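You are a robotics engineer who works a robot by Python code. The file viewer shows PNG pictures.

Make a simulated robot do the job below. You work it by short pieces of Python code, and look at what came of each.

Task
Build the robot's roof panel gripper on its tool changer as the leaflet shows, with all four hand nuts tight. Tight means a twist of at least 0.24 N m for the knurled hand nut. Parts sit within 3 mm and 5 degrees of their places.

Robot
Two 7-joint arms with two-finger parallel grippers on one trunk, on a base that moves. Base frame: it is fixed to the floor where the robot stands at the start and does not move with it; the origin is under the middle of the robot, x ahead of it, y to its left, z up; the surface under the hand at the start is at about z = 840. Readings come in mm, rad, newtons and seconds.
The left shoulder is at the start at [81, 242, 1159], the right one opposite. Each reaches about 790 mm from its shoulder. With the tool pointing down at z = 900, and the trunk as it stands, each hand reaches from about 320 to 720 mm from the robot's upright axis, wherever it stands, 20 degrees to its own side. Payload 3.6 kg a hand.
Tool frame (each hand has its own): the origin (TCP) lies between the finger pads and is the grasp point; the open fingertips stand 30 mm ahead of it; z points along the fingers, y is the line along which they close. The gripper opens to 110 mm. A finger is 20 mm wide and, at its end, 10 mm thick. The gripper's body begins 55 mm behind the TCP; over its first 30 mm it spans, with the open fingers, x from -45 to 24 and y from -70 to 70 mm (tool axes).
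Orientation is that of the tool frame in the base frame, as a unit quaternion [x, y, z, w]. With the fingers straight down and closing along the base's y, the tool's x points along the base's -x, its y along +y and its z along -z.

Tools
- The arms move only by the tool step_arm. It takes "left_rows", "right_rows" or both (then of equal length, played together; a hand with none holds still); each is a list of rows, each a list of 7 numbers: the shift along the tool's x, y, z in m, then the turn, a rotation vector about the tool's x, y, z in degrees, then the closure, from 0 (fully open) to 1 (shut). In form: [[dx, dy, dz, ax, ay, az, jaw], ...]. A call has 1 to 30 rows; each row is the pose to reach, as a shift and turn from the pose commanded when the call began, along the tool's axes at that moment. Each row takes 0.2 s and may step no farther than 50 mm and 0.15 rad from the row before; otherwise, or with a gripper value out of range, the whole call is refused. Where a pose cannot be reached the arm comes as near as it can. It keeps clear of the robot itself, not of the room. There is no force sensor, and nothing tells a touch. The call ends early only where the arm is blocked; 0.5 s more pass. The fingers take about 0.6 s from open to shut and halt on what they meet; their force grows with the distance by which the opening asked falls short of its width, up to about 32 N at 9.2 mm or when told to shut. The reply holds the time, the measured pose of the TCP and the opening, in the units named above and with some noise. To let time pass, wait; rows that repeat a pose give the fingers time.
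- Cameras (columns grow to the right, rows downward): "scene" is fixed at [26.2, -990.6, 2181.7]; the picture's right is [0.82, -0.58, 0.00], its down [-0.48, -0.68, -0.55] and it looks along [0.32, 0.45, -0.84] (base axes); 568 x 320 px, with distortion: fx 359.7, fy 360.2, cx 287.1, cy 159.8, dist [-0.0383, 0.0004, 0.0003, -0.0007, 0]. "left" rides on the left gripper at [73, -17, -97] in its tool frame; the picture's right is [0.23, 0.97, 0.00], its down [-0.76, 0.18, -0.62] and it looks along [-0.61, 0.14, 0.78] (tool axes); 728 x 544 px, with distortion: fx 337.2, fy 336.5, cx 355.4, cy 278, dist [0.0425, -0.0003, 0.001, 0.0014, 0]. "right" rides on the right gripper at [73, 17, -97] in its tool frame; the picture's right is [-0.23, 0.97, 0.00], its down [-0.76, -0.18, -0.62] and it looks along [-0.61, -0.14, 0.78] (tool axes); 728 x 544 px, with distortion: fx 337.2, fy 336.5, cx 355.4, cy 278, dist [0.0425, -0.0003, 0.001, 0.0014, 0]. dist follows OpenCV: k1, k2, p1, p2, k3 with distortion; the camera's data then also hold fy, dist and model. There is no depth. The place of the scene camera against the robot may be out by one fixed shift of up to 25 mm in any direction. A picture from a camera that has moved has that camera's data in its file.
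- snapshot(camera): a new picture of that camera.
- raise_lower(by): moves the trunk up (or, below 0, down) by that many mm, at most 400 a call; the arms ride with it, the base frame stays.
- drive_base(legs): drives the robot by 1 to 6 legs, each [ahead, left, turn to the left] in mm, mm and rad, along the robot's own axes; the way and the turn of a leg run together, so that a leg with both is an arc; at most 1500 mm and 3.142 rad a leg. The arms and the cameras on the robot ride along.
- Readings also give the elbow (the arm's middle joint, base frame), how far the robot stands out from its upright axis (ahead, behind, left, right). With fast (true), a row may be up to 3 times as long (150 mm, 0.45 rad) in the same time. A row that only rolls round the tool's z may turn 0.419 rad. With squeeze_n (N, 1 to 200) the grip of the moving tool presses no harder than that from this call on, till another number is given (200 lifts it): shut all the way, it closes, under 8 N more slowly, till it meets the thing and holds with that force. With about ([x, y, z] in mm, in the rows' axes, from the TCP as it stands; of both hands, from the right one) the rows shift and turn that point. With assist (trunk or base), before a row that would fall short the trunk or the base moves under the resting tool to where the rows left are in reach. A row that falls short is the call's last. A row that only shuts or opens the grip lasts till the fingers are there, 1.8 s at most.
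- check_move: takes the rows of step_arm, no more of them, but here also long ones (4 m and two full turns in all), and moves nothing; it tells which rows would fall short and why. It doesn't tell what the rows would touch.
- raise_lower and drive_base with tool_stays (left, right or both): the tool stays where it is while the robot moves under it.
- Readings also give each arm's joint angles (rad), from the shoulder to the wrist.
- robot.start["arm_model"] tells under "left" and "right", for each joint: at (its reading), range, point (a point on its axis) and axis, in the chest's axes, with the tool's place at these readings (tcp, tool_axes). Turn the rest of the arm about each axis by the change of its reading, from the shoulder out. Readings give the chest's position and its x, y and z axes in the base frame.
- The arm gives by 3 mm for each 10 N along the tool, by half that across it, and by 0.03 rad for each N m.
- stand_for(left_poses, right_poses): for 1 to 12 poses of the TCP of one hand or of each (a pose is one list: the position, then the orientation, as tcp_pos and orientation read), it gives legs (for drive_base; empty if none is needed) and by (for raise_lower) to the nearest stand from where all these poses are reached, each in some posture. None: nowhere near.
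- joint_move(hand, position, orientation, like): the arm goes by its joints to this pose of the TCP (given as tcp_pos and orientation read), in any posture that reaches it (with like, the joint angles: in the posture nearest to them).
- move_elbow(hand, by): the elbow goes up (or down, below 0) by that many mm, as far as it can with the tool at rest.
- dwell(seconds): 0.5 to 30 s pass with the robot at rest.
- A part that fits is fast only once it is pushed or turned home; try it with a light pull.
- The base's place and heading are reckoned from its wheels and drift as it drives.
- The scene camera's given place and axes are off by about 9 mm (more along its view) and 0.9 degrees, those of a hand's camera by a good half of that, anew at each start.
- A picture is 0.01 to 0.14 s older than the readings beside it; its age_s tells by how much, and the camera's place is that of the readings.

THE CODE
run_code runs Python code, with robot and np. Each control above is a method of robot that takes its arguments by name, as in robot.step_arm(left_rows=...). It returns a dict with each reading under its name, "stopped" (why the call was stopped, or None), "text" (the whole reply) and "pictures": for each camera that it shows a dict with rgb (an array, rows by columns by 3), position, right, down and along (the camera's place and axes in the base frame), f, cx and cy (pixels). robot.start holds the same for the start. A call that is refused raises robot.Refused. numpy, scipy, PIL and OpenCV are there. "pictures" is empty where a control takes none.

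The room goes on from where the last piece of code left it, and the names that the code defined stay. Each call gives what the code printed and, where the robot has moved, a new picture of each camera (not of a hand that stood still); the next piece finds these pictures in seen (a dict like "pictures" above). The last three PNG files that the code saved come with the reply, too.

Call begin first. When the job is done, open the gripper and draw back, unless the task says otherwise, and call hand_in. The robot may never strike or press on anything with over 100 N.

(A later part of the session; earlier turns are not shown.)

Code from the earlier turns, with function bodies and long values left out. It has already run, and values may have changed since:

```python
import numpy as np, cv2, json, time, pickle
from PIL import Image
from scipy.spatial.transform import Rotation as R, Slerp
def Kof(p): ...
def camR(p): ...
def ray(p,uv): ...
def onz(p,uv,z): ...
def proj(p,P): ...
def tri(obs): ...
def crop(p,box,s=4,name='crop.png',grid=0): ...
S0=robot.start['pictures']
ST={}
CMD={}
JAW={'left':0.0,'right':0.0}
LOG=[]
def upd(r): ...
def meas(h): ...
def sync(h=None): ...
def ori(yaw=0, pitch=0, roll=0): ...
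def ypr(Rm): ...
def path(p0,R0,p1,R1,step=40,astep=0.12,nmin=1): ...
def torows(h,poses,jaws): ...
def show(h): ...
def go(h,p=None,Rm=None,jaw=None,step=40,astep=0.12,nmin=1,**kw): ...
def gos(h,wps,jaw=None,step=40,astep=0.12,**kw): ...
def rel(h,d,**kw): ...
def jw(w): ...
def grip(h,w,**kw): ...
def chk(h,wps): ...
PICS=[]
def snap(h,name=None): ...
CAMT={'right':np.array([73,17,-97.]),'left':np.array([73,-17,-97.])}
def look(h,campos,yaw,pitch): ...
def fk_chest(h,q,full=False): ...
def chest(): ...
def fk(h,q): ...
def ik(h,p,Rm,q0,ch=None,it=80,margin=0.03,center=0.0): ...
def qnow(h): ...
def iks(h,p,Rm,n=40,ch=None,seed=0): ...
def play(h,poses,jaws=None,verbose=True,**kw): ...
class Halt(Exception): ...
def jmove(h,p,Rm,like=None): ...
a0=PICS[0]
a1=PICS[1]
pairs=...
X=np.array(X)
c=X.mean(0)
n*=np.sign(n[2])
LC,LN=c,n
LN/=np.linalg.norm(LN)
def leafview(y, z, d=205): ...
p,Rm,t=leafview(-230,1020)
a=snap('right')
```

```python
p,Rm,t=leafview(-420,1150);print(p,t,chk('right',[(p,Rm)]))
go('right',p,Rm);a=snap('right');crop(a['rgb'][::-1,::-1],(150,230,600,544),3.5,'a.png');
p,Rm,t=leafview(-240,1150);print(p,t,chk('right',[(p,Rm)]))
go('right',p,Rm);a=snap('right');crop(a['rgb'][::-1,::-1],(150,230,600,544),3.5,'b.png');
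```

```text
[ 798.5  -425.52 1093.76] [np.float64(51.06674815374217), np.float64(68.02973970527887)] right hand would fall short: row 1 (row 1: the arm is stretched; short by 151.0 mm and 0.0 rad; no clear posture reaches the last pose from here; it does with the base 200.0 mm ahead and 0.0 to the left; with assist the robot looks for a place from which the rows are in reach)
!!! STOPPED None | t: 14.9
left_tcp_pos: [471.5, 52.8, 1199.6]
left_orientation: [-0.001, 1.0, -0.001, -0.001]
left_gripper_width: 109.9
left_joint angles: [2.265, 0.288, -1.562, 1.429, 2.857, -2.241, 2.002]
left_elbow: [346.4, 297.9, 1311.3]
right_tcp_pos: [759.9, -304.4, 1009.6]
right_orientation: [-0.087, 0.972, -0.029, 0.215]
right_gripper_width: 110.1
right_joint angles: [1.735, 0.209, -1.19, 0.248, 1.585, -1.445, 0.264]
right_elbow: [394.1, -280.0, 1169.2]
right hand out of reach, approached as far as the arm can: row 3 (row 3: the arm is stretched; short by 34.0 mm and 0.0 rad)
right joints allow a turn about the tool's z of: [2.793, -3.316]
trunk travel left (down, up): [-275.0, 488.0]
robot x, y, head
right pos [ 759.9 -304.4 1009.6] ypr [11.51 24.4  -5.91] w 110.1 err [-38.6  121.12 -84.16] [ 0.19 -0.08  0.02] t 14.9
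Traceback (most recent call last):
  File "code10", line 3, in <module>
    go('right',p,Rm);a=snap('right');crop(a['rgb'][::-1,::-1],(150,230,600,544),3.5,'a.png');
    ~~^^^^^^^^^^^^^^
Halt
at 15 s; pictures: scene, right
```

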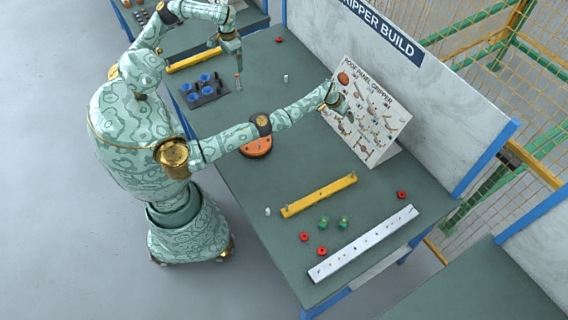

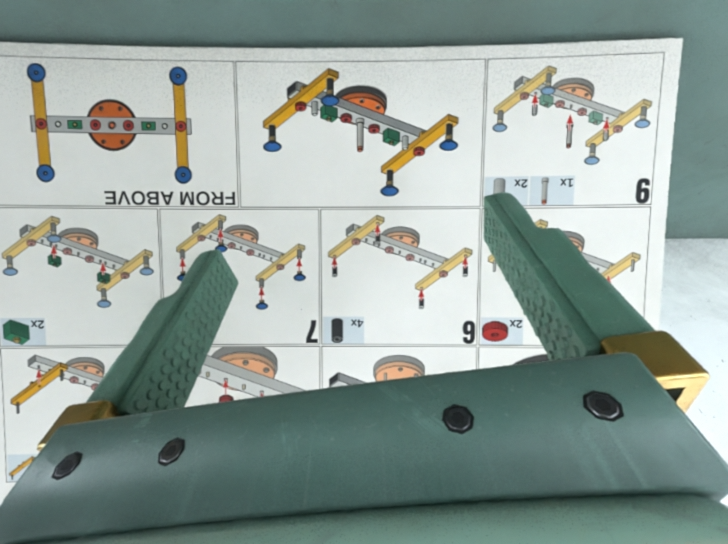

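```python
lib5=r'''
def play(h,poses,jaws=None,verbose=True,check=True,tol=12,atol=0.08,**kw):
    if jaws is None: jaws=[JAW[h]]*len(poses)
    i=0
    while i<len(poses):
        n=min(30,len(poses)-i)
        for k in range(n):
            if (CMD[h][1].inv()*poses[i+k][1]).magnitude()>2.9: n=max(k,1);break
        rows=torows(h,poses[i:i+n],jaws[i:i+n])
        if check and (np.abs(np.array(rows)[:,:3]).max()>0.012 or np.abs(np.array(rows)[:,3:6]).max()>5):
            t=robot.check_move(**{h+'_rows':rows})['text']
            if 'every row is in reach' not in t:
                print('!!! NOT MOVED:',t); raise Halt()
        r=upd(robot.step_arm(**{h+'_rows':rows},**kw))
        CMD[h]=poses[i+n-1]; JAW[h]=jaws[i+n-1]
        i+=n
        LOG.append(r['text'])
        pm,Rmm=meas(h)
        far=np.linalg.norm(pm-CMD[h][0])>tol or (Rmm*CMD[h][1].inv()).magnitude()>atol
        if r['stopped'] or 'short' in r['text'] or 'blocked' in r['text'] or far:
            print('!!! STOPPED',r['stopped'],'|',[l for l in r['text'].split('\n') if not l.startswith(('left_','right_','chest','stands','robot x','trunk tr'))]); show(h)
            raise Halt()
    if verbose: show(h)
    return r
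'''
open('lib5.py','w').write(lib5); exec(lib5)
sync('right')
p,Rm=look('right',[640,-420,1080],-3,48)
print(p,[(p+Rm.apply([0,s*65,30])-LC)@LN for s in(-1,1)])
go('right',p,Rm);a=snap('right');crop(a['rgb'][::-1,::-1],(150,230,600,544),3.5,'a.png');
p,Rm=look('right',[645,-240,1080],-3,48)
go('right',p,Rm);a=snap('right');crop(a['rgb'][::-1,::-1],(150,230,600,544),3.5,'b.png');
```

```text
[ 762.08 -426.21 1070.8 ] [np.float64(73.84254304866347), np.float64(80.36521978263666)]
right pos [ 764.5 -427.8 1072.8] ypr [ 16.87  46.08 -14.51] w 110.1 err [ 2.42 -1.59  2.  ] [-0.23  0.19  0.32] t 16.4
right pos [ 769.8 -244.1 1069.2] ypr [ 16.67  46.2  -14.57] w 110.1 err [ 2.72  2.11 -1.6 ] [-0.23  0.07  0.07] t 17.9
at 18 s; pictures: scene, right, a.png, b.png
```

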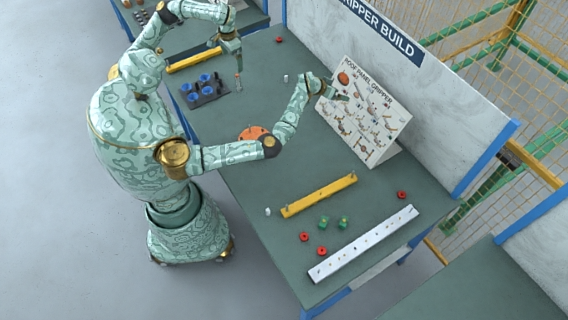

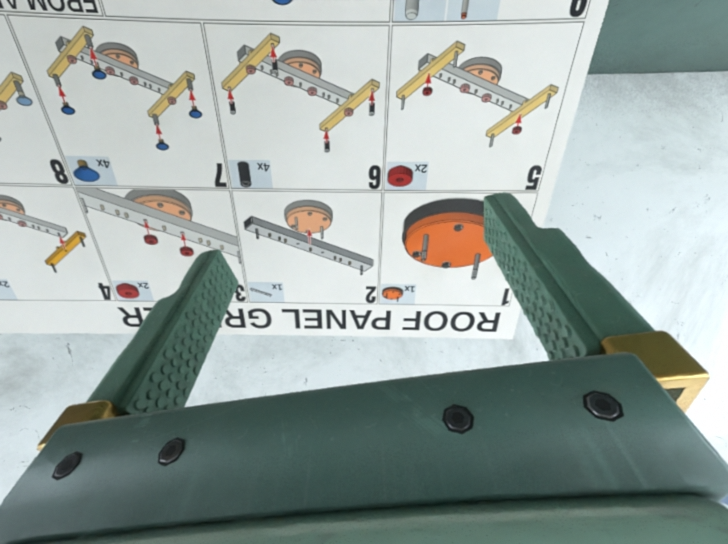

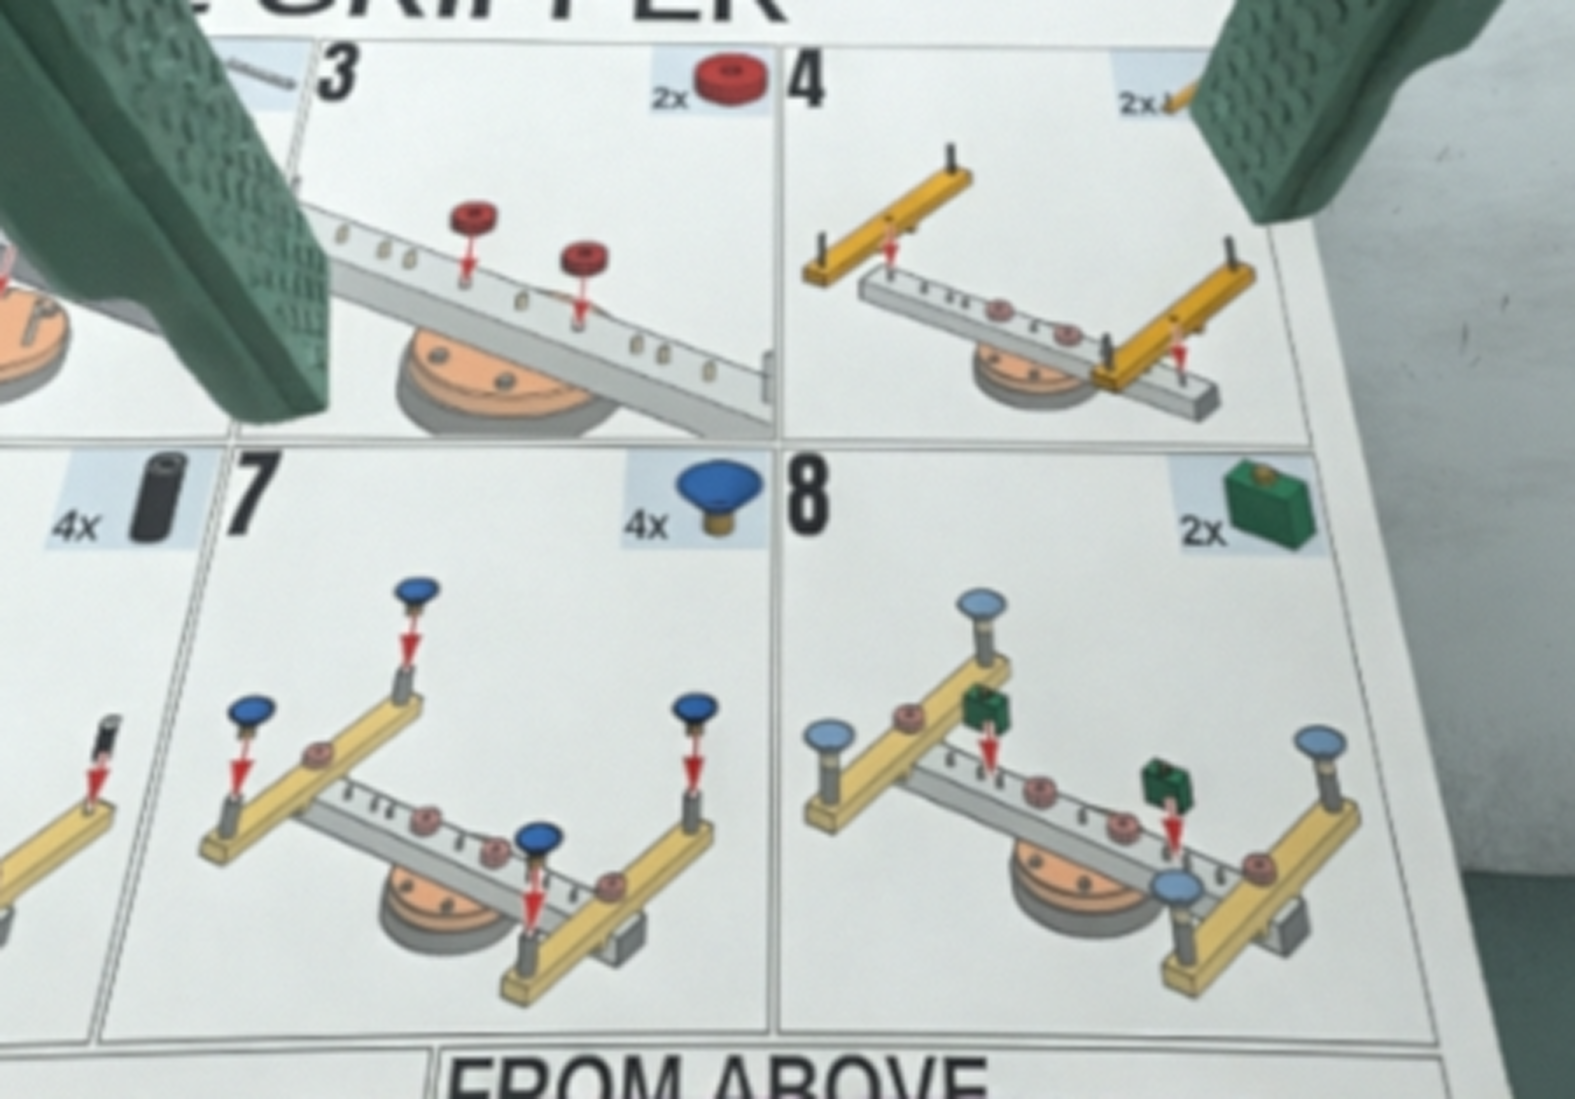

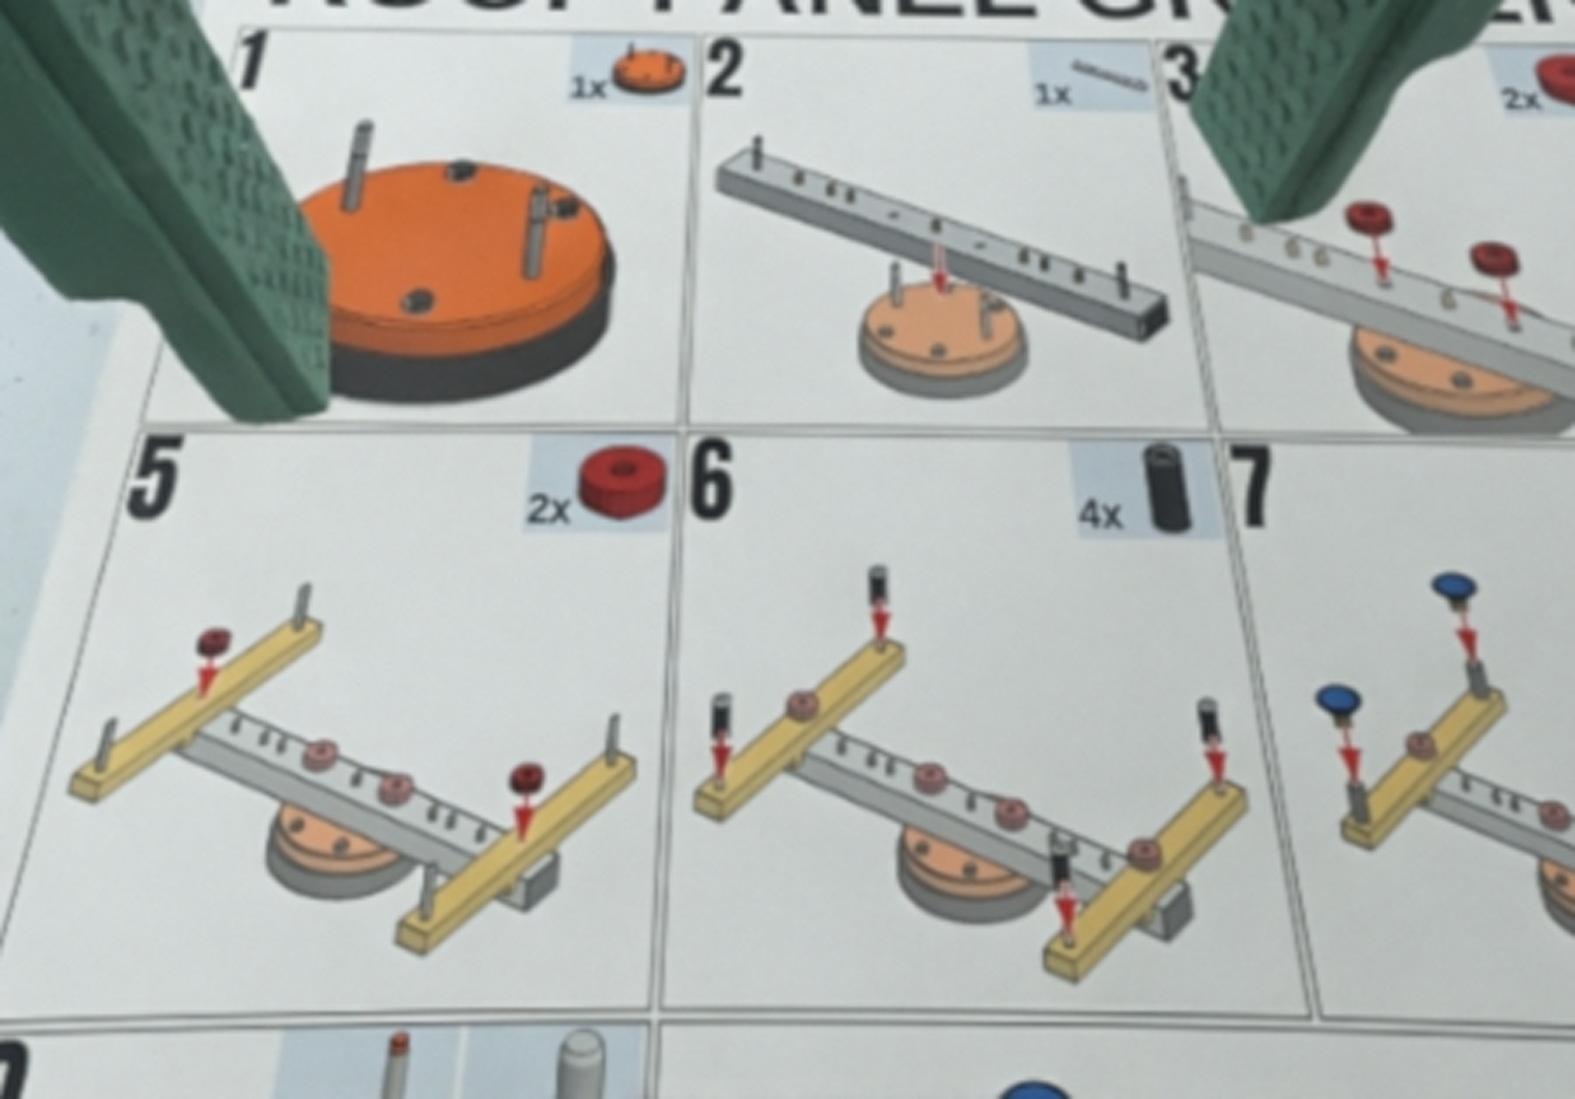

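```python
go('right',[560,-300,1100],ori(10,10))
# move the left hand a bit out of the way first
go('left',[450,250,1180],ori(0,0))
p,Rm=look('right',[400,-150,1120],0,-10)
go('right',p,Rm);a=snap('right','a.png')
for q in PICS[-3:]:
    P,Rt=q['tcp']; print(Rt.inv().apply(q['position']-P), (Rt.inv()*R.from_matrix(camR(q))).as_rotvec(degrees=True))
```

```text
right pos [ 562.1 -300.4 1100.4] ypr [10.03 10.13 -0.08] w 110.1 err [ 2.1 -0.4  0.4] [-0.06 -0.14  0.02] t 19.5
left pos [ 451.1  249.9 1180.4] ypr [ 0.11 -0.11 -0.11] w 109.9 err [ 1.1 -0.1  0.4] [-0.11  0.11  0.11] t 21.7
right pos [ 459.8 -149.5 1008.2] ypr [13.31 -9.58  2.05] w 110.1 err [ 2.83  0.32 -3.26] [-0.22 -0.21 -0.09] t 23.4
[ 73.62  19.6  -97.3 ] [-27.45 -34.72  98.77]
[ 72.33  18.46 -97.96] [-27.3  -34.56  98.88]
[ 74.34  17.9  -97.32] [-27.24 -34.46  98.58]
at 23 s; pictures: scene, right, left, a.png
```

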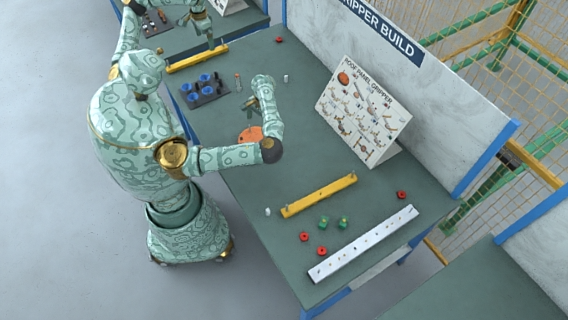

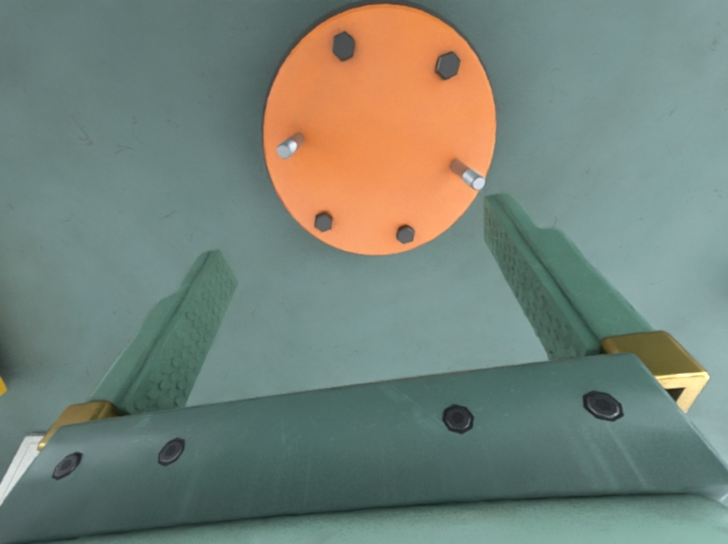

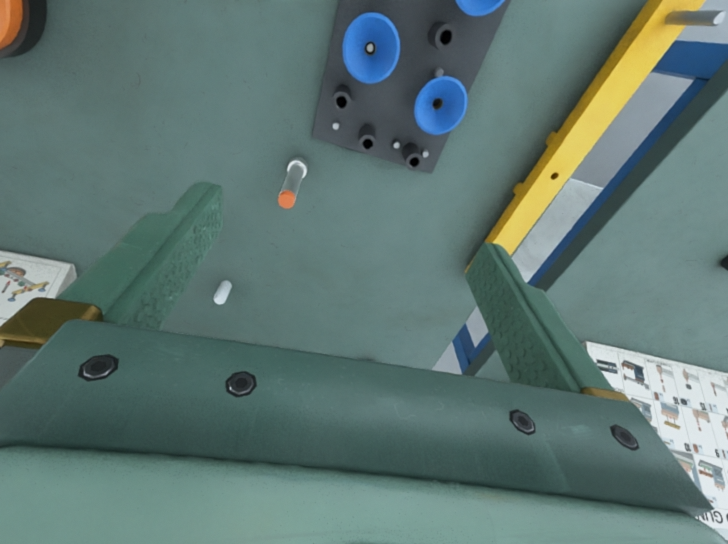

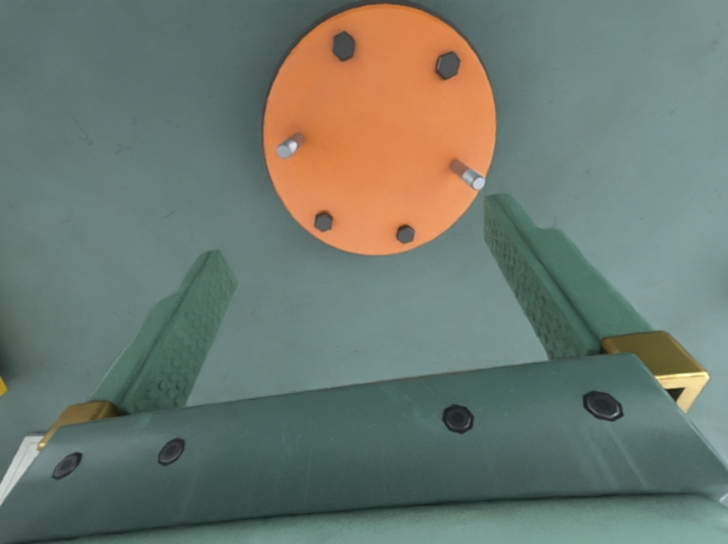

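```python
r=robot.snapshot(camera='right'); print(r.keys())
for i in range(5):
    q=snap('right'); print(q['position'],q['along'].round(4).tolist(),q['age_s'])
for i in range(4):
    r=upd(robot.dwell(seconds=0.5)); print(r['right_tcp_pos'],r['right_orientation'],r['chest position'],r['t'],r['right_joint angles'])
for i in range(3):
    r=play('right',[CMD['right']]); q=r['pictures'].get('right'); 
    if q is not None:
        P,Rt=meas('right');print(q['position'],Rt.inv().apply(q['position']-P), (Rt.inv()*R.from_matrix(camR(q))).as_rotvec(degrees=True))
    else: print(r['pictures'].keys())
```

```text
dict_keys(['stopped', 'text', 'taken', 'pictures'])
[ 401.  -148.6 1117.1] [0.4793, -0.0029, -0.8776] 0.05
[ 401.  -148.6 1117.1] [0.4793, -0.0029, -0.8776] 0.05
[ 401.  -148.6 1117.1] [0.4793, -0.0029, -0.8776] 0.05
[ 401.  -148.6 1117.1] [0.4793, -0.0029, -0.8776] 0.05
[ 401.  -148.6 1117.1] [0.4793, -0.0029, -0.8776] 0.05
[460.0, -149.5, 1008.5] [-0.115, 0.99, 0.008, -0.085] [62.4, -0.1, 1161.4] 23.9 [1.852, 0.628, -1.59, 1.785, 2.512, -2.051, 1.625]
[460.1, -149.5, 1008.5] [-0.115, 0.99, 0.008, -0.085] [62.4, -0.1, 1161.4] 24.4 [1.852, 0.628, -1.59, 1.785, 2.512, -2.051, 1.625]
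[460.1, -149.5, 1008.5] [-0.115, 0.99, 0.008, -0.085] [62.5, -0.0, 1161.4] 24.9 [1.852, 0.628, -1.59, 1.785, 2.512, -2.051, 1.625]
[460.1, -149.5, 1008.5] [-0.115, 0.99, 0.008, -0.085] [62.5, -0.0, 1161.4] 25.4 [1.852, 0.628, -1.59, 1.785, 2.512, -2.051, 1.625]
right pos [ 460.1 -149.5 1008.5] ypr [13.42 -9.58  2.06] w 110.1 err [ 3.13  0.32 -2.96] [-0.21 -0.21  0.02] t 25.7
dict_keys([])
right pos [ 460.1 -149.5 1008.5] ypr [13.42 -9.58  2.06] w 110.1 err [ 3.13  0.32 -2.96] [-0.21 -0.21  0.02] t 26.0
dict_keys([])
right pos [ 460.1 -149.5 1008.5] ypr [13.42 -9.58  2.06] w 110.1 err [ 3.13  0.32 -2.96] [-0.21 -0.21  0.02] t 26.3
dict_keys([])
at 26 s; pictures: scene
```

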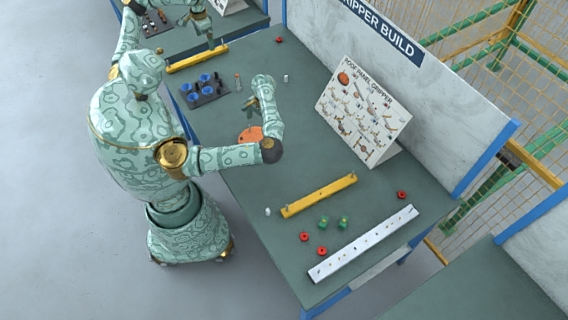

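```python
jmove('right',[450,-150,1030],ori(10,-5),qnow('right'))
TC=np.array([440,-135,872.])
def aim(h,target,Rm,dist,uv=(355,130)):
    # TCP pose so that target is seen at pixel uv at distance dist
    Rc=R.from_matrix(NOMR[h]); d=np.array([(uv[0]-355.4)/337.2,(uv[1]-278)/336.5,1]);d/=np.linalg.norm(d)
    cam=np.array(target,float)-dist*(Rm*Rc).apply(d)
    return cam-Rm.apply(CAMT[h])
def _o(M):
    u,s,vt=np.linalg.svd(np.array(M).T);return u@vt
NOMR={'right':_o([[-0.23,0.97,0],[-0.76,-0.18,-0.62],[-0.61,-0.14,0.78]]),'left':_o([[0.23,0.97,0],[-0.76,0.18,-0.62],[-0.61,0.14,0.78]])}
CALR=[]
views=[(0,0,0,250,(355,130)),(0,-20,0,260,(355,150)),(0,15,0,300,(355,90)),(45,0,0,260,(300,110)),(90,0,0,260,(400,110)),(90,-20,0,280,(250,110)),(130,0,0,280,(355,130)),(45,-10,15,300,(500,90)),(0,0,-15,300,(200,110)),(-45,0,0,260,(355,130)),(-45,-20,10,330,(355,250)),(-10,-30,0,300,(355,280))]
for y,pt,ro,d,uv in views:
    Rm=ori(y,pt,ro);p=aim('right',TC,Rm,d,uv)
    if p[2]<985: print('low',p);continue
    try:
        go('right',p,Rm); a=snap('right'); CALR.append(a)
        P,Rt=a['tcp'];print('    ',Rt.inv().apply(a['position']-P), (Rt.inv()*R.from_matrix(camR(a))).as_rotvec(degrees=True),qnow('right'))
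    except Halt: print('skip')
def montage(ps,name,cols=4,s=0.55):
    ims=[cv2.resize(p['rgb'] if isinstance(p,dict) else p,None,fx=s,fy=s,interpolation=cv2.INTER_AREA) for p in ps]
    while len(ims)%cols: ims.append(ims[0]*0)
    Image.fromarray(np.vstack([np.hstack(ims[i:i+cols]) for i in range(0,len(ims),cols)])).save(name)
montage(CALR,'a.png')
```

```text
t: 27.2 None
right pos [ 448.4 -150.3 1029.5] ypr [ 9.78 -4.81  0.3 ] w 110.1 err [-1.6 -0.3 -0.5] [ 0.32 -0.14 -0.25] t 27.2
[ 1.95  0.66 -1.63  1.89  2.48 -1.99  1.71]
right pos [ 450.6 -137.8 1016.5] ypr [-0.23 -0.34 -0.12] w 110.1 err [ 0.01 -0.36 -0.15] [-0.11  0.34 -0.23] t 28.0
     [ 73.75  17.61 -96.1 ] [-27.41 -34.73  98.66] [ 1.94  0.65 -1.65  1.94  2.34 -1.89  1.9 ]
right pos [ 487.1 -134.2 1015.8] ypr [ -0.1  -20.04   0.1 ] w 110.1 err [-0.41 -0.26  0.83] [ 0.09  0.04 -0.13] t 29.1
     [ 73.24  18.71 -97.69] [-27.44 -34.63  98.73] [ 1.93  0.47 -1.74  1.48  2.75 -2.1   1.71]
right pos [ 410.6 -140.5 1071.4] ypr [-0.37 15.06  0.16] w 110.1 err [-2.3   0.45  0.67] [ 0.16 -0.06 -0.33] t 30.7
     [ 74.15  16.35 -95.81] [-27.53 -34.47  98.7 ] [ 2.12  0.73 -1.62  2.25  2.25 -1.87  2.12]
right pos [ 436.5  -92.3 1026.2] ypr [45.18 -0.27  0.24] w 110.1 err [-1.76 -0.4  -0.42] [-0.03  0.36  0.18] t 32.5
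     [ 72.74  17.81 -96.08] [-27.39 -34.51  98.67] [ 1.88  0.52 -1.54  1.93  2.38 -1.99  1.28]
right pos [ 475.3 -121.4 1028.8] ypr [90.08  0.08 -0.08] w 110.1 err [0.51 0.22 1.35] [ 0.08 -0.08  0.08] t 34.3
     [ 72.04  18.87 -96.53] [-27.39 -34.56  98.64] [ 1.69  0.55 -1.32  1.82  2.39 -2.25  0.5 ]
right pos [ 370.3  -46.1 1017. ] ypr [ 90.04 -19.95  -0.24] w 110.1 err [-0.82 -1.36  0.32] [ 0.05 -0.23  0.12] t 35.6
     [ 71.65  17.22 -97.26] [-27.52 -34.55  98.9 ] [ 1.97  0.18 -1.67  1.93  2.62 -2.24  0.96]
right pos [ 438.  -133.  1045.6] ypr [129.84  -0.1    0.21] w 110.1 err [-0.54 -0.83 -0.05] [-0.21  0.1  -0.16] t 37.6
     [ 70.08  16.75 -94.72] [-27.36 -34.52  98.71] [ 1.67  0.6  -1.23  1.97  2.53 -2.39  0.  ]
right pos [ 568.1 -222.2 1015.4] ypr [ 44.77 -10.1   15.26] w 110.1 err [-0.24 -0.33  0.75] [ 0.11  0.25 -0.28] t 40.8
     [ 72.71  18.23 -98.57] [-27.44 -34.63  98.68] [ 1.85  0.5  -1.66  1.07  2.73 -2.27  0.66]
right pos [ 483.9   17.  1013.1] ypr [ -0.24  -0.08 -15.29] w 110.1 err [1.2  3.36 0.36] [-0.29  0.08 -0.24] t 42.8
     [ 75.6   16.46 -96.34] [-27.4  -34.54  98.66] [ 2.09 -0.06 -1.93  1.33  2.56 -1.9   1.89]
right pos [ 442.7 -142.8 1027.1] ypr [-45.28  -0.04   0.11] w 110.1 err [-1.71 -0.76  0.79] [ 0.11 -0.04 -0.28] t 44.8
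     [ 73.78  18.55 -97.31] [-27.53 -34.56  98.65] [ 2.3   0.59 -2.06  1.97  2.38 -1.49  2.44]
right pos [ 407.9 -111.5 1076.7] ypr [-45.24 -19.85   9.84] w 110.1 err [-0.68  0.68  0.5 ] [-0.21  0.   -0.18] t 46.0
     [ 73.86  18.2  -96.68] [-27.61 -34.58  98.73] [ 2.27  0.76 -1.9   2.03  2.58 -1.37  2.32]
!!! NOT MOVED: right hand would fall short: row 7 (row 7: joint 5 at its end (1 is at the shoulder); short by 6.0 mm and 0.14 rad; another posture of the arm reaches the last pose; with assist the robot looks for a place from which the rows are in reach)
skip
at 46 s; pictures: scene, right, a.png
```

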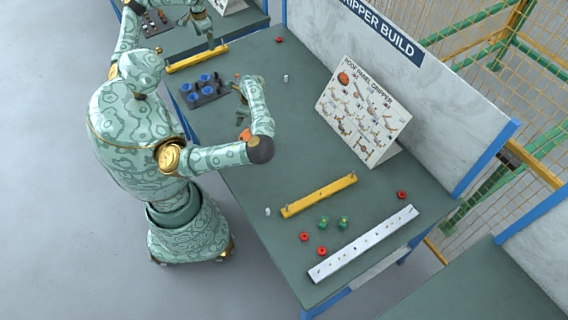

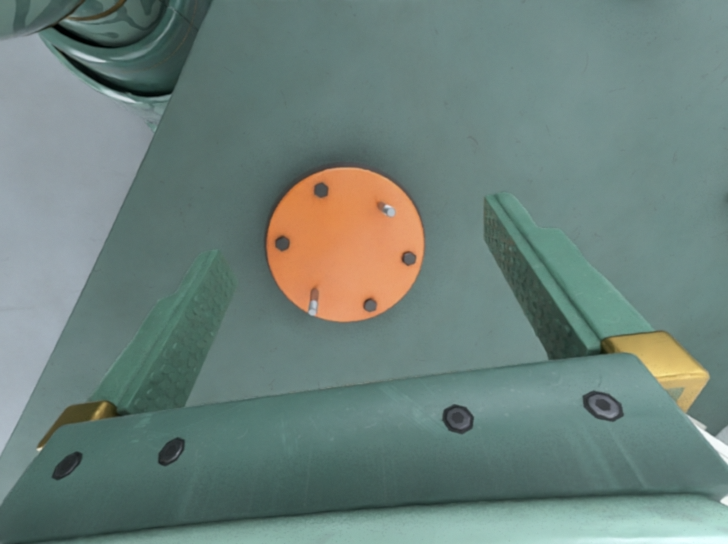

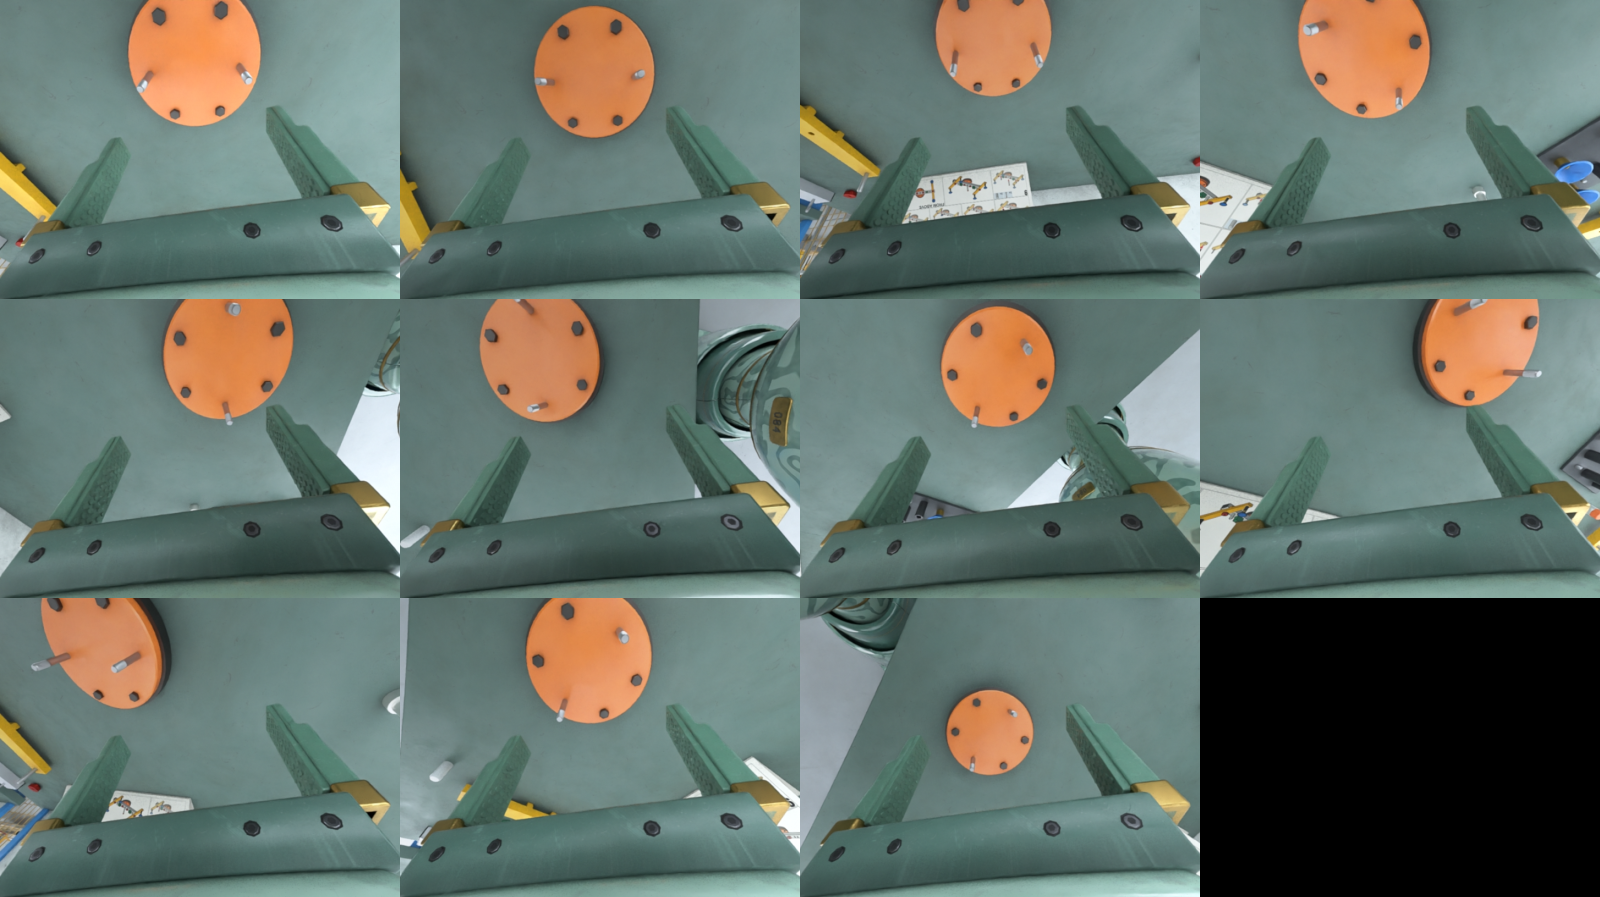

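```python
from scipy import ndimage as ndi
from scipy.optimize import least_squares
def bolts(p):
    im=p['rgb'].astype(float); r,g,b=im[...,0],im[...,1],im[...,2]
    o=(r-b>60)&(r>g+30)&(r>120)
    lab,n=ndi.label(o); k=np.argmax(np.bincount(lab.ravel())[1:])+1; o=lab==k
    f=ndi.binary_fill_holes(o); holes=f&~o
    lab,n=ndi.label(holes); out=[]
    for k in range(1,n+1):
        m=lab==k
        if m.sum()<40 or np.median(r[m])>105: continue
        M=ndi.binary_dilation(m,iterations=3); ring=ndi.binary_dilation(m,iterations=5)&~M
        bg=np.median(r[ring&o]); fg=np.median(r[m]); w=np.clip((bg-r)/(bg-fg),0,1); w=np.clip((w-0.25)/0.5,0,1)*M
        yy,xx=np.mgrid[:544,:728]; out.append(((w*xx).sum()/w.sum(),(w*yy).sum()/w.sum()))
    return np.array(out)
ref=PICS[[i for i,p in enumerate(PICS) if p is CALR[1]][0]]
B0=onz(ref,bolts(ref),874);print(B0)
def assoc(ps,B0):
    obs=[]
    for i,p in enumerate(ps):
        for uv in bolts(p):
            d=np.linalg.norm(proj(p,B0)-uv,axis=1)
            if d.min()<25: obs.append((i,int(d.argmin()),uv))
    return obs
obsR=assoc(CALR,B0);print(len(obsR))
def mk(p,x,src,h):
    if src=='tcp':
        P,Rt=p['tcp']; Rc=Rt*R.from_matrix(NOMR[h]); c=P+Rt.apply(CAMT[h])
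    else: Rc=R.from_matrix(camR(p)); c=np.array(p['position'])
    M=(Rc*R.from_rotvec(x[3:6]/1000)).as_matrix()
    q=dict(p);q['position']=c+Rc.apply(x[:3]);q['right'],q['down'],q['along']=M.T;return q
def calib(ps,obs,h,src,B0):
    def res(x):
        qs=[mk(p,x,src,h) for p in ps];B=x[6:].reshape(-1,3)
        return np.concatenate([proj(qs[i],B[j])-uv for i,j,uv in obs])
    s=least_squares(res,np.r_[np.zeros(6),B0.ravel()]);return s
for src in('tcp','cam'):
    s=calib(CALR,obsR,'right',src,B0);print(src,s.x[:6],s.x[6:].reshape(-1,3),np.sqrt((s.fun**2).mean()))
    print([(i,s.fun.reshape(-1,2)[[k for k,o in enumerate(obsR) if o[0]==i]].mean(0).round(1).tolist()) for i in range(len(CALR))])
```

```text
[[ 386.52  -97.23  874.  ]
 [ 376.78 -159.55  874.  ]
 [ 494.04 -114.43  874.  ]
 [ 484.32 -176.21  874.  ]]
35
tcp [  4.21  -9.52  -1.27 -18.92  -1.98 -12.47] [[ 384.72  -96.21  881.69]
 [ 376.01 -155.7   881.73]
 [ 488.35 -111.48  881.53]
 [ 479.19 -171.28  881.91]] 0.790564556000422
[(0, [-1.5, 0.1]), (1, [0.3, -0.2]), (2, [-0.4, -0.4]), (3, [-0.3, 1.1]), (4, [0.2, -0.6]), (5, [0.8, -0.2]), (6, [-0.6, 0.9]), (7, [-0.6, -0.1]), (8, [-2.3, -2.0]), (9, [1.5, -0.1]), (10, [-0.0, 0.2])]
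cam [  4.95 -11.66   1.31 -21.34  -6.42 -11.9 ] [[ 384.69  -95.72  879.51]
 [ 376.   -154.75  880.27]
 [ 487.21 -110.92  880.51]
 [ 478.36 -170.1   880.49]] 0.6589124554677376
[(0, [0.5, -0.1]), (1, [-0.0, -0.0]), (2, [1.5, -0.2]), (3, [0.1, 1.6]), (4, [-0.5, 0.1]), (5, [0.6, -0.4]), (6, [-0.1, -0.4]), (7, [0.0, -0.9]), (8, [-0.0, 0.2]), (9, [-0.1, -0.3]), (10, [-1.1, 0.7])]
at 46 s; pictures: none, as the robot has not moved
```

```python
Rm=ori(10,-10);p0=aim('right',TC,Rm,250,(355,170))
REP=[]
for d in([0,0,20],[0,0,20],[20,0,0],[-20,0,0],[0,20,0],[0,-20,0],[0,0,2],[0,0,2],[0,0,-2],[1,0,0]):
    go('right',p0+np.array(d),Rm,verbose=False); r=go('right',p0,Rm,verbose=False); t1=meas('right')[0]
    a1=snap('right')
    upd(robot.dwell(seconds=1.0)); a=snap('right'); REP.append(a)
    P,Rt=a['tcp']; b=bolts(a)
    print(d,'tcp',t1-p0,P-p0,'cam',a1['position']-(p0+Rm.apply(CAMT['right'])),a['position']-(p0+Rm.apply(CAMT['right'])),'px',bolts(a1).mean(0),b.mean(0),np.degrees((R.from_matrix(camR(a))*(Rm*R.from_matrix(NOMR['right'])).inv()).as_rotvec()),ST['chest position'])
```

```text
[0, 0, 20] tcp [ 1.71 -1.52 -0.66] [ 1.61 -1.42 -0.36] cam [-1.22 -0.3   0.53] [-1.42 -0.2   0.83] px [354.48 158.56] [354.31 158.94] [0.01 0.27 0.15] [60.7, 0.3, 1165.3]
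[0, 0, 20] tcp [ 0.91 -1.52 -0.96] [-0.29  0.68 -1.56] cam [ 1.48  0.2  -0.57] [ 0.88  0.6  -0.97] px [354.61 157.71] [353.58 157.75] [0.   0.3  0.06] [60.7, 0.3, 1165.3]
[20, 0, 0] tcp [-0.79  2.48 -0.66] [-1.09  2.48 -0.36] cam [-0.02  2.1  -0.27] [-0.22  2.   -0.07] px [351.27 157.92] [351.24 158.44] [0.   0.03 0.17] [60.7, 0.3, 1165.3]
[-20, 0, 0] tcp [-0.99 -0.12 -0.66] [-0.79 -0.22 -0.86] cam [-1.42  1.   -0.47] [ 0.08  1.   -0.77] px [352.86 159.26] [352.84 158.67] [-0.    0.08  0.15] [60.6, 0.3, 1165.6]
[0, 20, 0] tcp [-0.09  1.28  1.14] [0.01 1.78 0.94] cam [-0.52  1.4  -0.37] [-2.22  2.5  -0.47] px [352.55 158.68] [367.65 132.86] [0.05 0.04 0.05] [60.6, 0.3, 1165.6]
[0, -20, 0] tcp [0.91 0.18 1.44] [ 0.81 -0.32  1.54] cam [ 0.98  0.7  -0.37] [-0.72  0.4  -0.17] px [368.3  130.75] [353.33 156.84] [0.06 0.1  0.16] [60.6, 0.2, 1165.6]
[0, 0, 2] tcp [ 0.11 -0.32  1.24] [ 0.11 -0.32  1.34] cam [-1.22  1.   -0.77] [-1.32  1.   -0.67] px [352.71 158.7 ] [360.37  76.66] [0.06 0.17 0.1 ] [60.6, 0.3, 1165.6]
[0, 0, 2] tcp [-1.19 -0.22  0.04] [-1.09 -0.32  0.14] cam [-1.52  0.9  -0.57] [-1.52  0.8  -0.57] px [352.85 159.06] [352.89 158.88] [0.07 0.16 0.09] [60.6, 0.3, 1165.6]
[0, 0, -2] tcp [-0.39  0.88 -0.56] [-0.39  0.98 -0.66] cam [-0.82  0.9  -0.77] [-0.82  1.   -0.87] px [352.76 157.87] [352.68 158.02] [0.06 0.17 0.1 ] [60.6, 0.3, 1165.6]
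[1, 0, 0] tcp [ 1.01 -1.42  1.14] [ 1.01 -1.42  1.14] cam [-1.02  0.9  -0.67] [-0.92  0.9  -0.67] px [368.8  132.24] [352.83 158.12] [0.07 0.16 0.09] [60.6, 0.3, 1165.6]
at 70 s; pictures: scene, right
```

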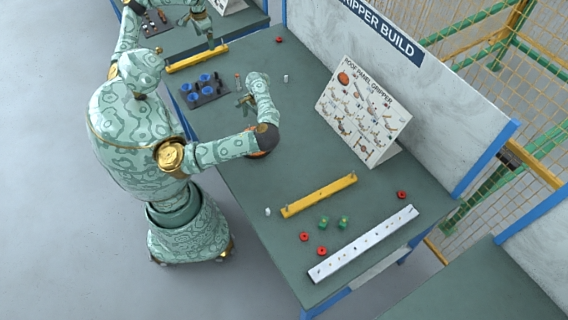

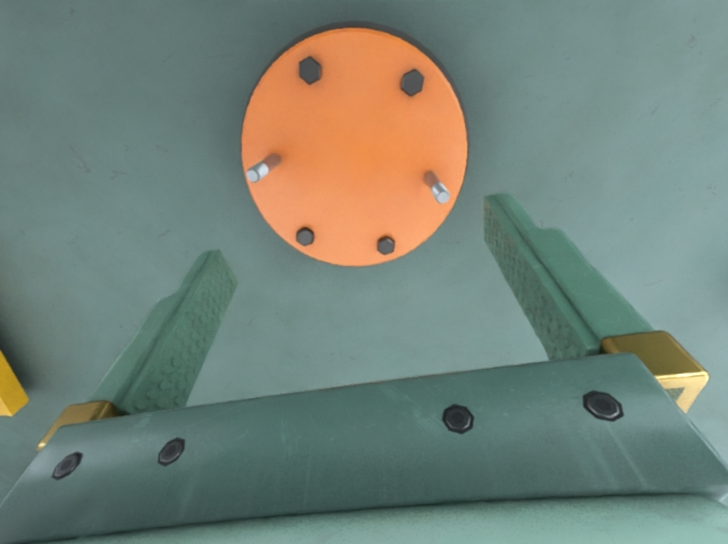

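```python
def toolpose(p,w=(0.5,0.2,0.3)):
    h=p['cam']; Rc=R.from_matrix(camR(p))*R.from_matrix(GIVR[h]).inv(); Pc=np.array(p['position'])-Rc.apply(GIVT[h])
    Ps=[p['cmd'][0],p['tcp'][0],Pc]; Rs=[p['cmd'][1],p['tcp'][1],Rc]
    P=sum(a*b for a,b in zip(w,Ps)); R0=Rs[0]
    return P,R0*R.from_rotvec(sum(a*(R0.inv()*b).as_rotvec() for a,b in zip(w,Rs)))
allR=CALR+REP
GIVR={};GIVT={}
GIVR['right']=R.from_matrix([ (p['tcp'][1].inv()*R.from_matrix(camR(p))).as_matrix() for p in allR]).mean().as_matrix()
GIVT['right']=np.mean([p['tcp'][1].inv().apply(p['position']-p['tcp'][0]) for p in allR],0);print(GIVT, R.from_matrix(NOMR['right'].T@GIVR['right']).as_rotvec(degrees=True))
def mk(p,x,src,h):
    P,Rt=toolpose(p,src); Rc=Rt*R.from_matrix(GIVR[h]); c=P+Rt.apply(GIVT[h])
    M=(Rc*R.from_rotvec(x[3:6]/1000)).as_matrix()
    q=dict(p);q['position']=c+Rc.apply(x[:3]);q['right'],q['down'],q['along']=M.T;return q
for src in((1,0,0),(0,1,0),(0,0,1),(0,.5,.5),(.34,.33,.33),(.5,.2,.3)):
    s=calib(CALR,obsR,'right',src,B0);print(src,s.x[:6],s.x[6:].reshape(-1,3).mean(0),np.sqrt((s.fun**2).mean()))
    print('   ',[(s.fun.reshape(-1,2)[[k for k,o in enumerate(obsR) if o[0]==i]].mean(0).round(1).tolist()) for i in range(len(CALR))])
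J=s.jac;print(np.sqrt(np.diag(np.linalg.inv(J.T@J)))[:9]*0.8)
crop(REP[-1],(150,170,620,430),3.4,'a.png',grid=20);
```

```text
{'right': array([ 73.33,  17.94, -96.45])} [ 0.03 -0.   -0.11]
(1, 0, 0) [  0.54  -7.17  -1.62 -13.24   4.05   1.93] [ 432.48 -133.56  881.9 ] 0.7888406555316845
    [[-1.3, 0.2], [0.9, -0.2], [-0.7, -1.1], [1.1, -1.2], [-1.4, 1.2], [-0.3, -0.3], [0.8, -0.1], [0.0, -0.4], [0.2, 1.0], [0.1, 0.1], [0.3, 0.8]]
(0, 1, 0) [  3.38  -8.76  -1.37 -19.37  -1.97 -10.6 ] [ 432.07 -133.67  881.71] 0.7905645559996634
    [[-1.5, 0.1], [0.3, -0.2], [-0.4, -0.4], [-0.3, 1.1], [0.2, -0.6], [0.8, -0.2], [-0.6, 0.9], [-0.6, -0.1], [-2.3, -2.0], [1.5, -0.1], [-0.0, 0.2]]
(0, 0, 1) [  4.95 -11.66   1.31 -21.34  -6.42 -11.9 ] [ 431.56 -132.87  880.19] 0.6589124554736401
    [[0.5, -0.1], [-0.0, -0.0], [1.5, -0.2], [0.1, 1.6], [-0.5, 0.1], [0.6, -0.4], [-0.1, -0.4], [0.0, -0.9], [-0.0, 0.2], [-0.1, -0.3], [-1.1, 0.7]]
(0, 0.5, 0.5) [  4.13 -10.21  -0.01 -20.32  -4.08 -11.18] [ 431.82 -133.27  880.96] 0.5443747921200658
    [[-0.5, -0.0], [0.1, -0.1], [0.5, -0.3], [-0.1, 1.4], [-0.1, -0.3], [0.7, -0.3], [-0.4, 0.2], [-0.3, -0.5], [-1.2, -0.9], [0.7, -0.2], [-0.6, 0.5]]
(0.34, 0.33, 0.33) [  2.91  -9.23  -0.53 -18.07  -1.29  -6.71] [ 432.05 -133.37  881.25] 0.4108148925698873
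    [[-0.8, 0.0], [0.4, -0.1], [0.1, -0.6], [0.3, 0.5], [-0.6, 0.2], [0.4, -0.3], [0.0, 0.1], [-0.2, -0.5], [-0.7, -0.2], [0.5, -0.1], [-0.3, 0.6]]
(0.5, 0.2, 0.3) [  2.41  -8.89  -0.65 -17.04  -0.2   -4.67] [ 432.13 -133.37  881.33] 0.4374421276433518
    [[-0.8, 0.1], [0.5, -0.1], [0.0, -0.7], [0.5, 0.1], [-0.8, 0.5], [0.2, -0.3], [0.2, 0.0], [-0.1, -0.5], [-0.4, 0.2], [0.3, -0.0], [-0.2, 0.7]]
[0.93 1.11 0.65 3.83 3.08 2.25 0.21 0.22 0.79]
at 70 s; pictures: a.png
```

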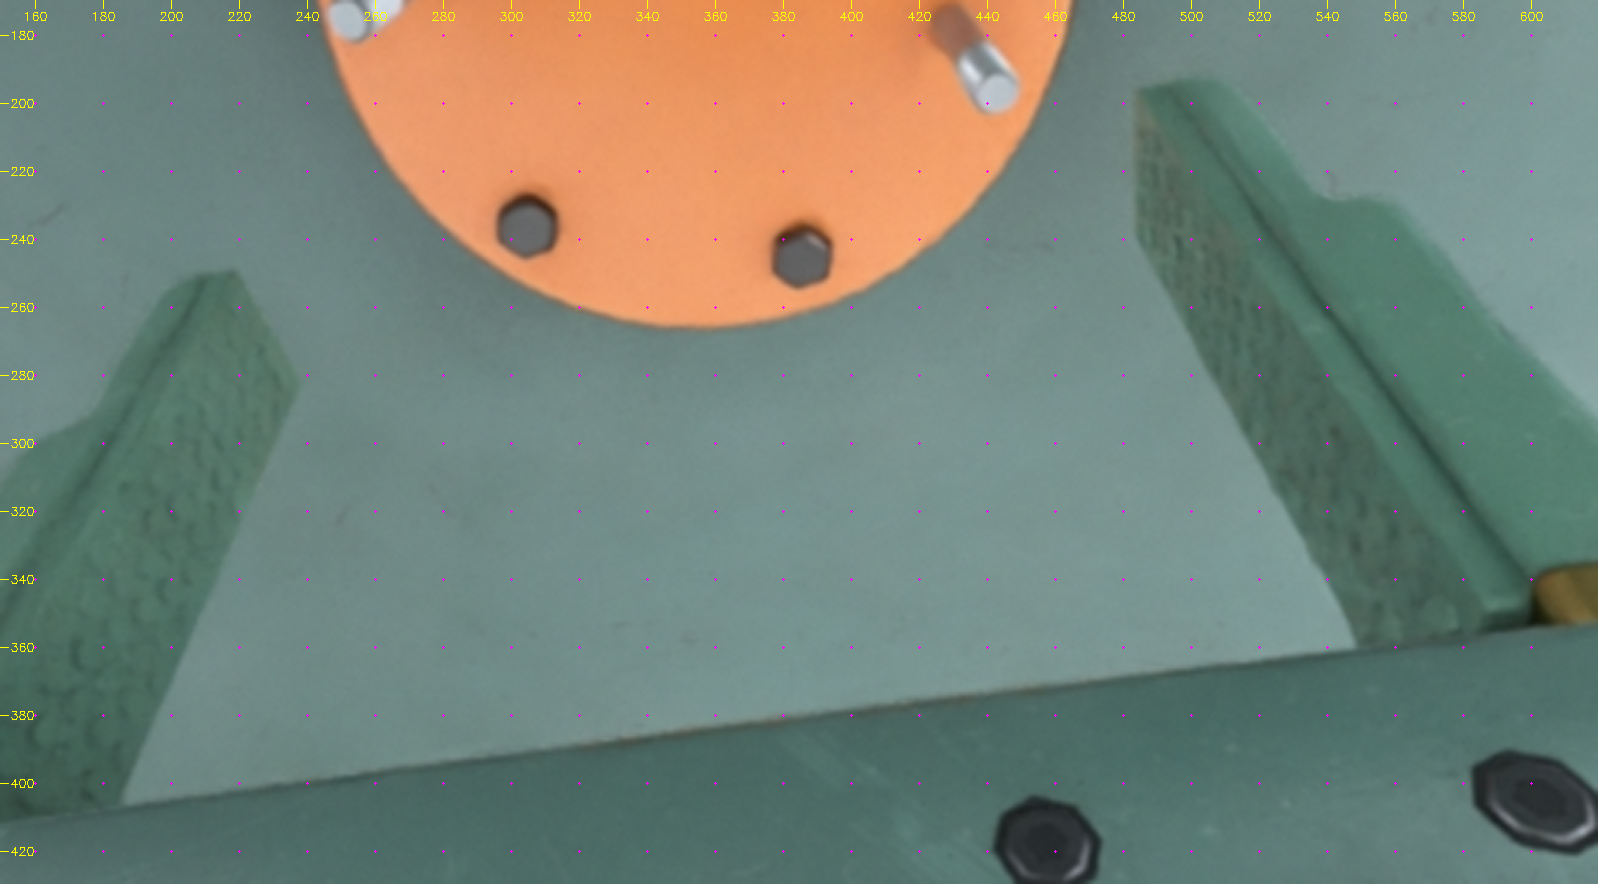

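```python
W3=(.34,.33,.33)
s=calib(CALR,obsR,'right',W3,B0)
CX={'right':s.x[:6].copy()}
def toolcam(h,x=None):
    x=CX[h] if x is None else x
    Rc=R.from_matrix(GIVR[h]);M=(Rc*R.from_rotvec(x[3:6]/1000)).as_matrix()
    q={k:S0[h][k] for k in('f','fy','cx','cy','dist')};q['position']=GIVT[h]+Rc.apply(x[:3]);q['right'],q['down'],q['along']=M.T;return q
tc=toolcam('right');print(tc['position'])
FT=np.array([[10,55,30],[-10,55,30],[10,-55,30],[-10,-55,30.]])
print(proj(tc,FT));print(proj(toolcam('right',np.zeros(6)),FT))
for uv,y in(((484,196),55),((484,239),55),((218.5,249),-55),((237.5,282),-55),((548,360),55),((186,405),-55)):
    d=ray(tc,uv)[0];print(tc['position']+d*(y-tc['position'][1])/d[1], onz(tc,uv,30))
```

```text
[ 80.01  22.49 -91.11]
[[478.88 200.75]
 [478.61 242.75]
 [219.64 251.88]
 [239.77 285.58]]
[[485.62 182.23]
 [485.13 226.28]
 [225.36 237.7 ]
 [245.11 273.  ]]
[15.33 55.   23.4 ] [11.6  56.87 30.  ]
[-3.  55.  22.4] [-8.56 57.18 30.  ]
[ 11.29 -55.    30.39] [ 11.51 -54.75  30.  ]
[ -7.63 -55.    29.9 ] [ -7.7  -55.06  30.  ]
[ -3.57  55.   -35.05] [-100.57   92.72   30.  ]
[ -8.38 -55.   -31.55] [ -99.73 -135.09   30.  ]
at 70 s; pictures: none, as the robot has not moved
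```

```python
Rm=ori(10,-25);p0=aim('right',[432,-133,879],Rm,225,(340,240));print(p0)
go('right',p0,Rm)
FIN=[];cs=[]
for w in(70,40,15,0):
    grip('right',w); a=snap('right');FIN.append(a);print(a['w'])
    cs.append(crop(a,(240,190,460,310),3.6,None,grid=10))
Image.fromarray(np.vstack([np.hstack(cs[:2]),np.hstack(cs[2:])])).save('a.png')
for a in FIN: print(proj(tc,FT*[1,a['w']/110,1]).ravel())
grip('right',110)
```

```text
[ 430.62 -112.9   980.97]
right pos [ 429.7 -113.   980.2] ypr [  9.97 -25.07  -0.14] w 110.1 err [-0.92 -0.1  -0.77] [-0.13  0.05  0.02] t 70.5
right pos [ 429.2 -113.2  980.3] ypr [  9.97 -25.07  -0.14] w 70.1 err [-1.42 -0.3  -0.67] [-0.13  0.05  0.02] t 71.2
70.1
right pos [ 429.1 -112.7  980.8] ypr [  9.97 -25.07  -0.14] w 40.0 err [-1.52  0.2  -0.17] [-0.13  0.05  0.02] t 71.8
40.0
right pos [ 429.2 -112.3  981.4] ypr [  9.97 -25.18  -0.13] w 15.1 err [-1.42  0.6   0.43] [-0.14  0.16  0.02] t 72.4
15.1
right pos [ 429.5 -112.2  980.5] ypr [  9.99 -25.17  -0.  ] w 0.1 err [-1.12  0.7  -0.47] [-0.03  0.17 -0.  ] t 73.0
0.1
[426.84 211.19 431.02 251.3  262.6  243.56 279.57 278.45]
[389.4  218.64 396.64 257.47 295.93 237.06 310.42 272.93]
[359.44 224.58 369.06 262.41 324.2  231.52 336.55 268.24]
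[341.8  228.06 352.79 265.33 341.56 228.11 352.58 265.37]
right pos [ 429.3 -112.5  980.4] ypr [ 10.01 -24.91   0.1 ] w 110.1 err [-1.32  0.4  -0.57] [ 0.1  -0.07 -0.03] t 74.0
at 74 s; pictures: scene, right, a.png
```

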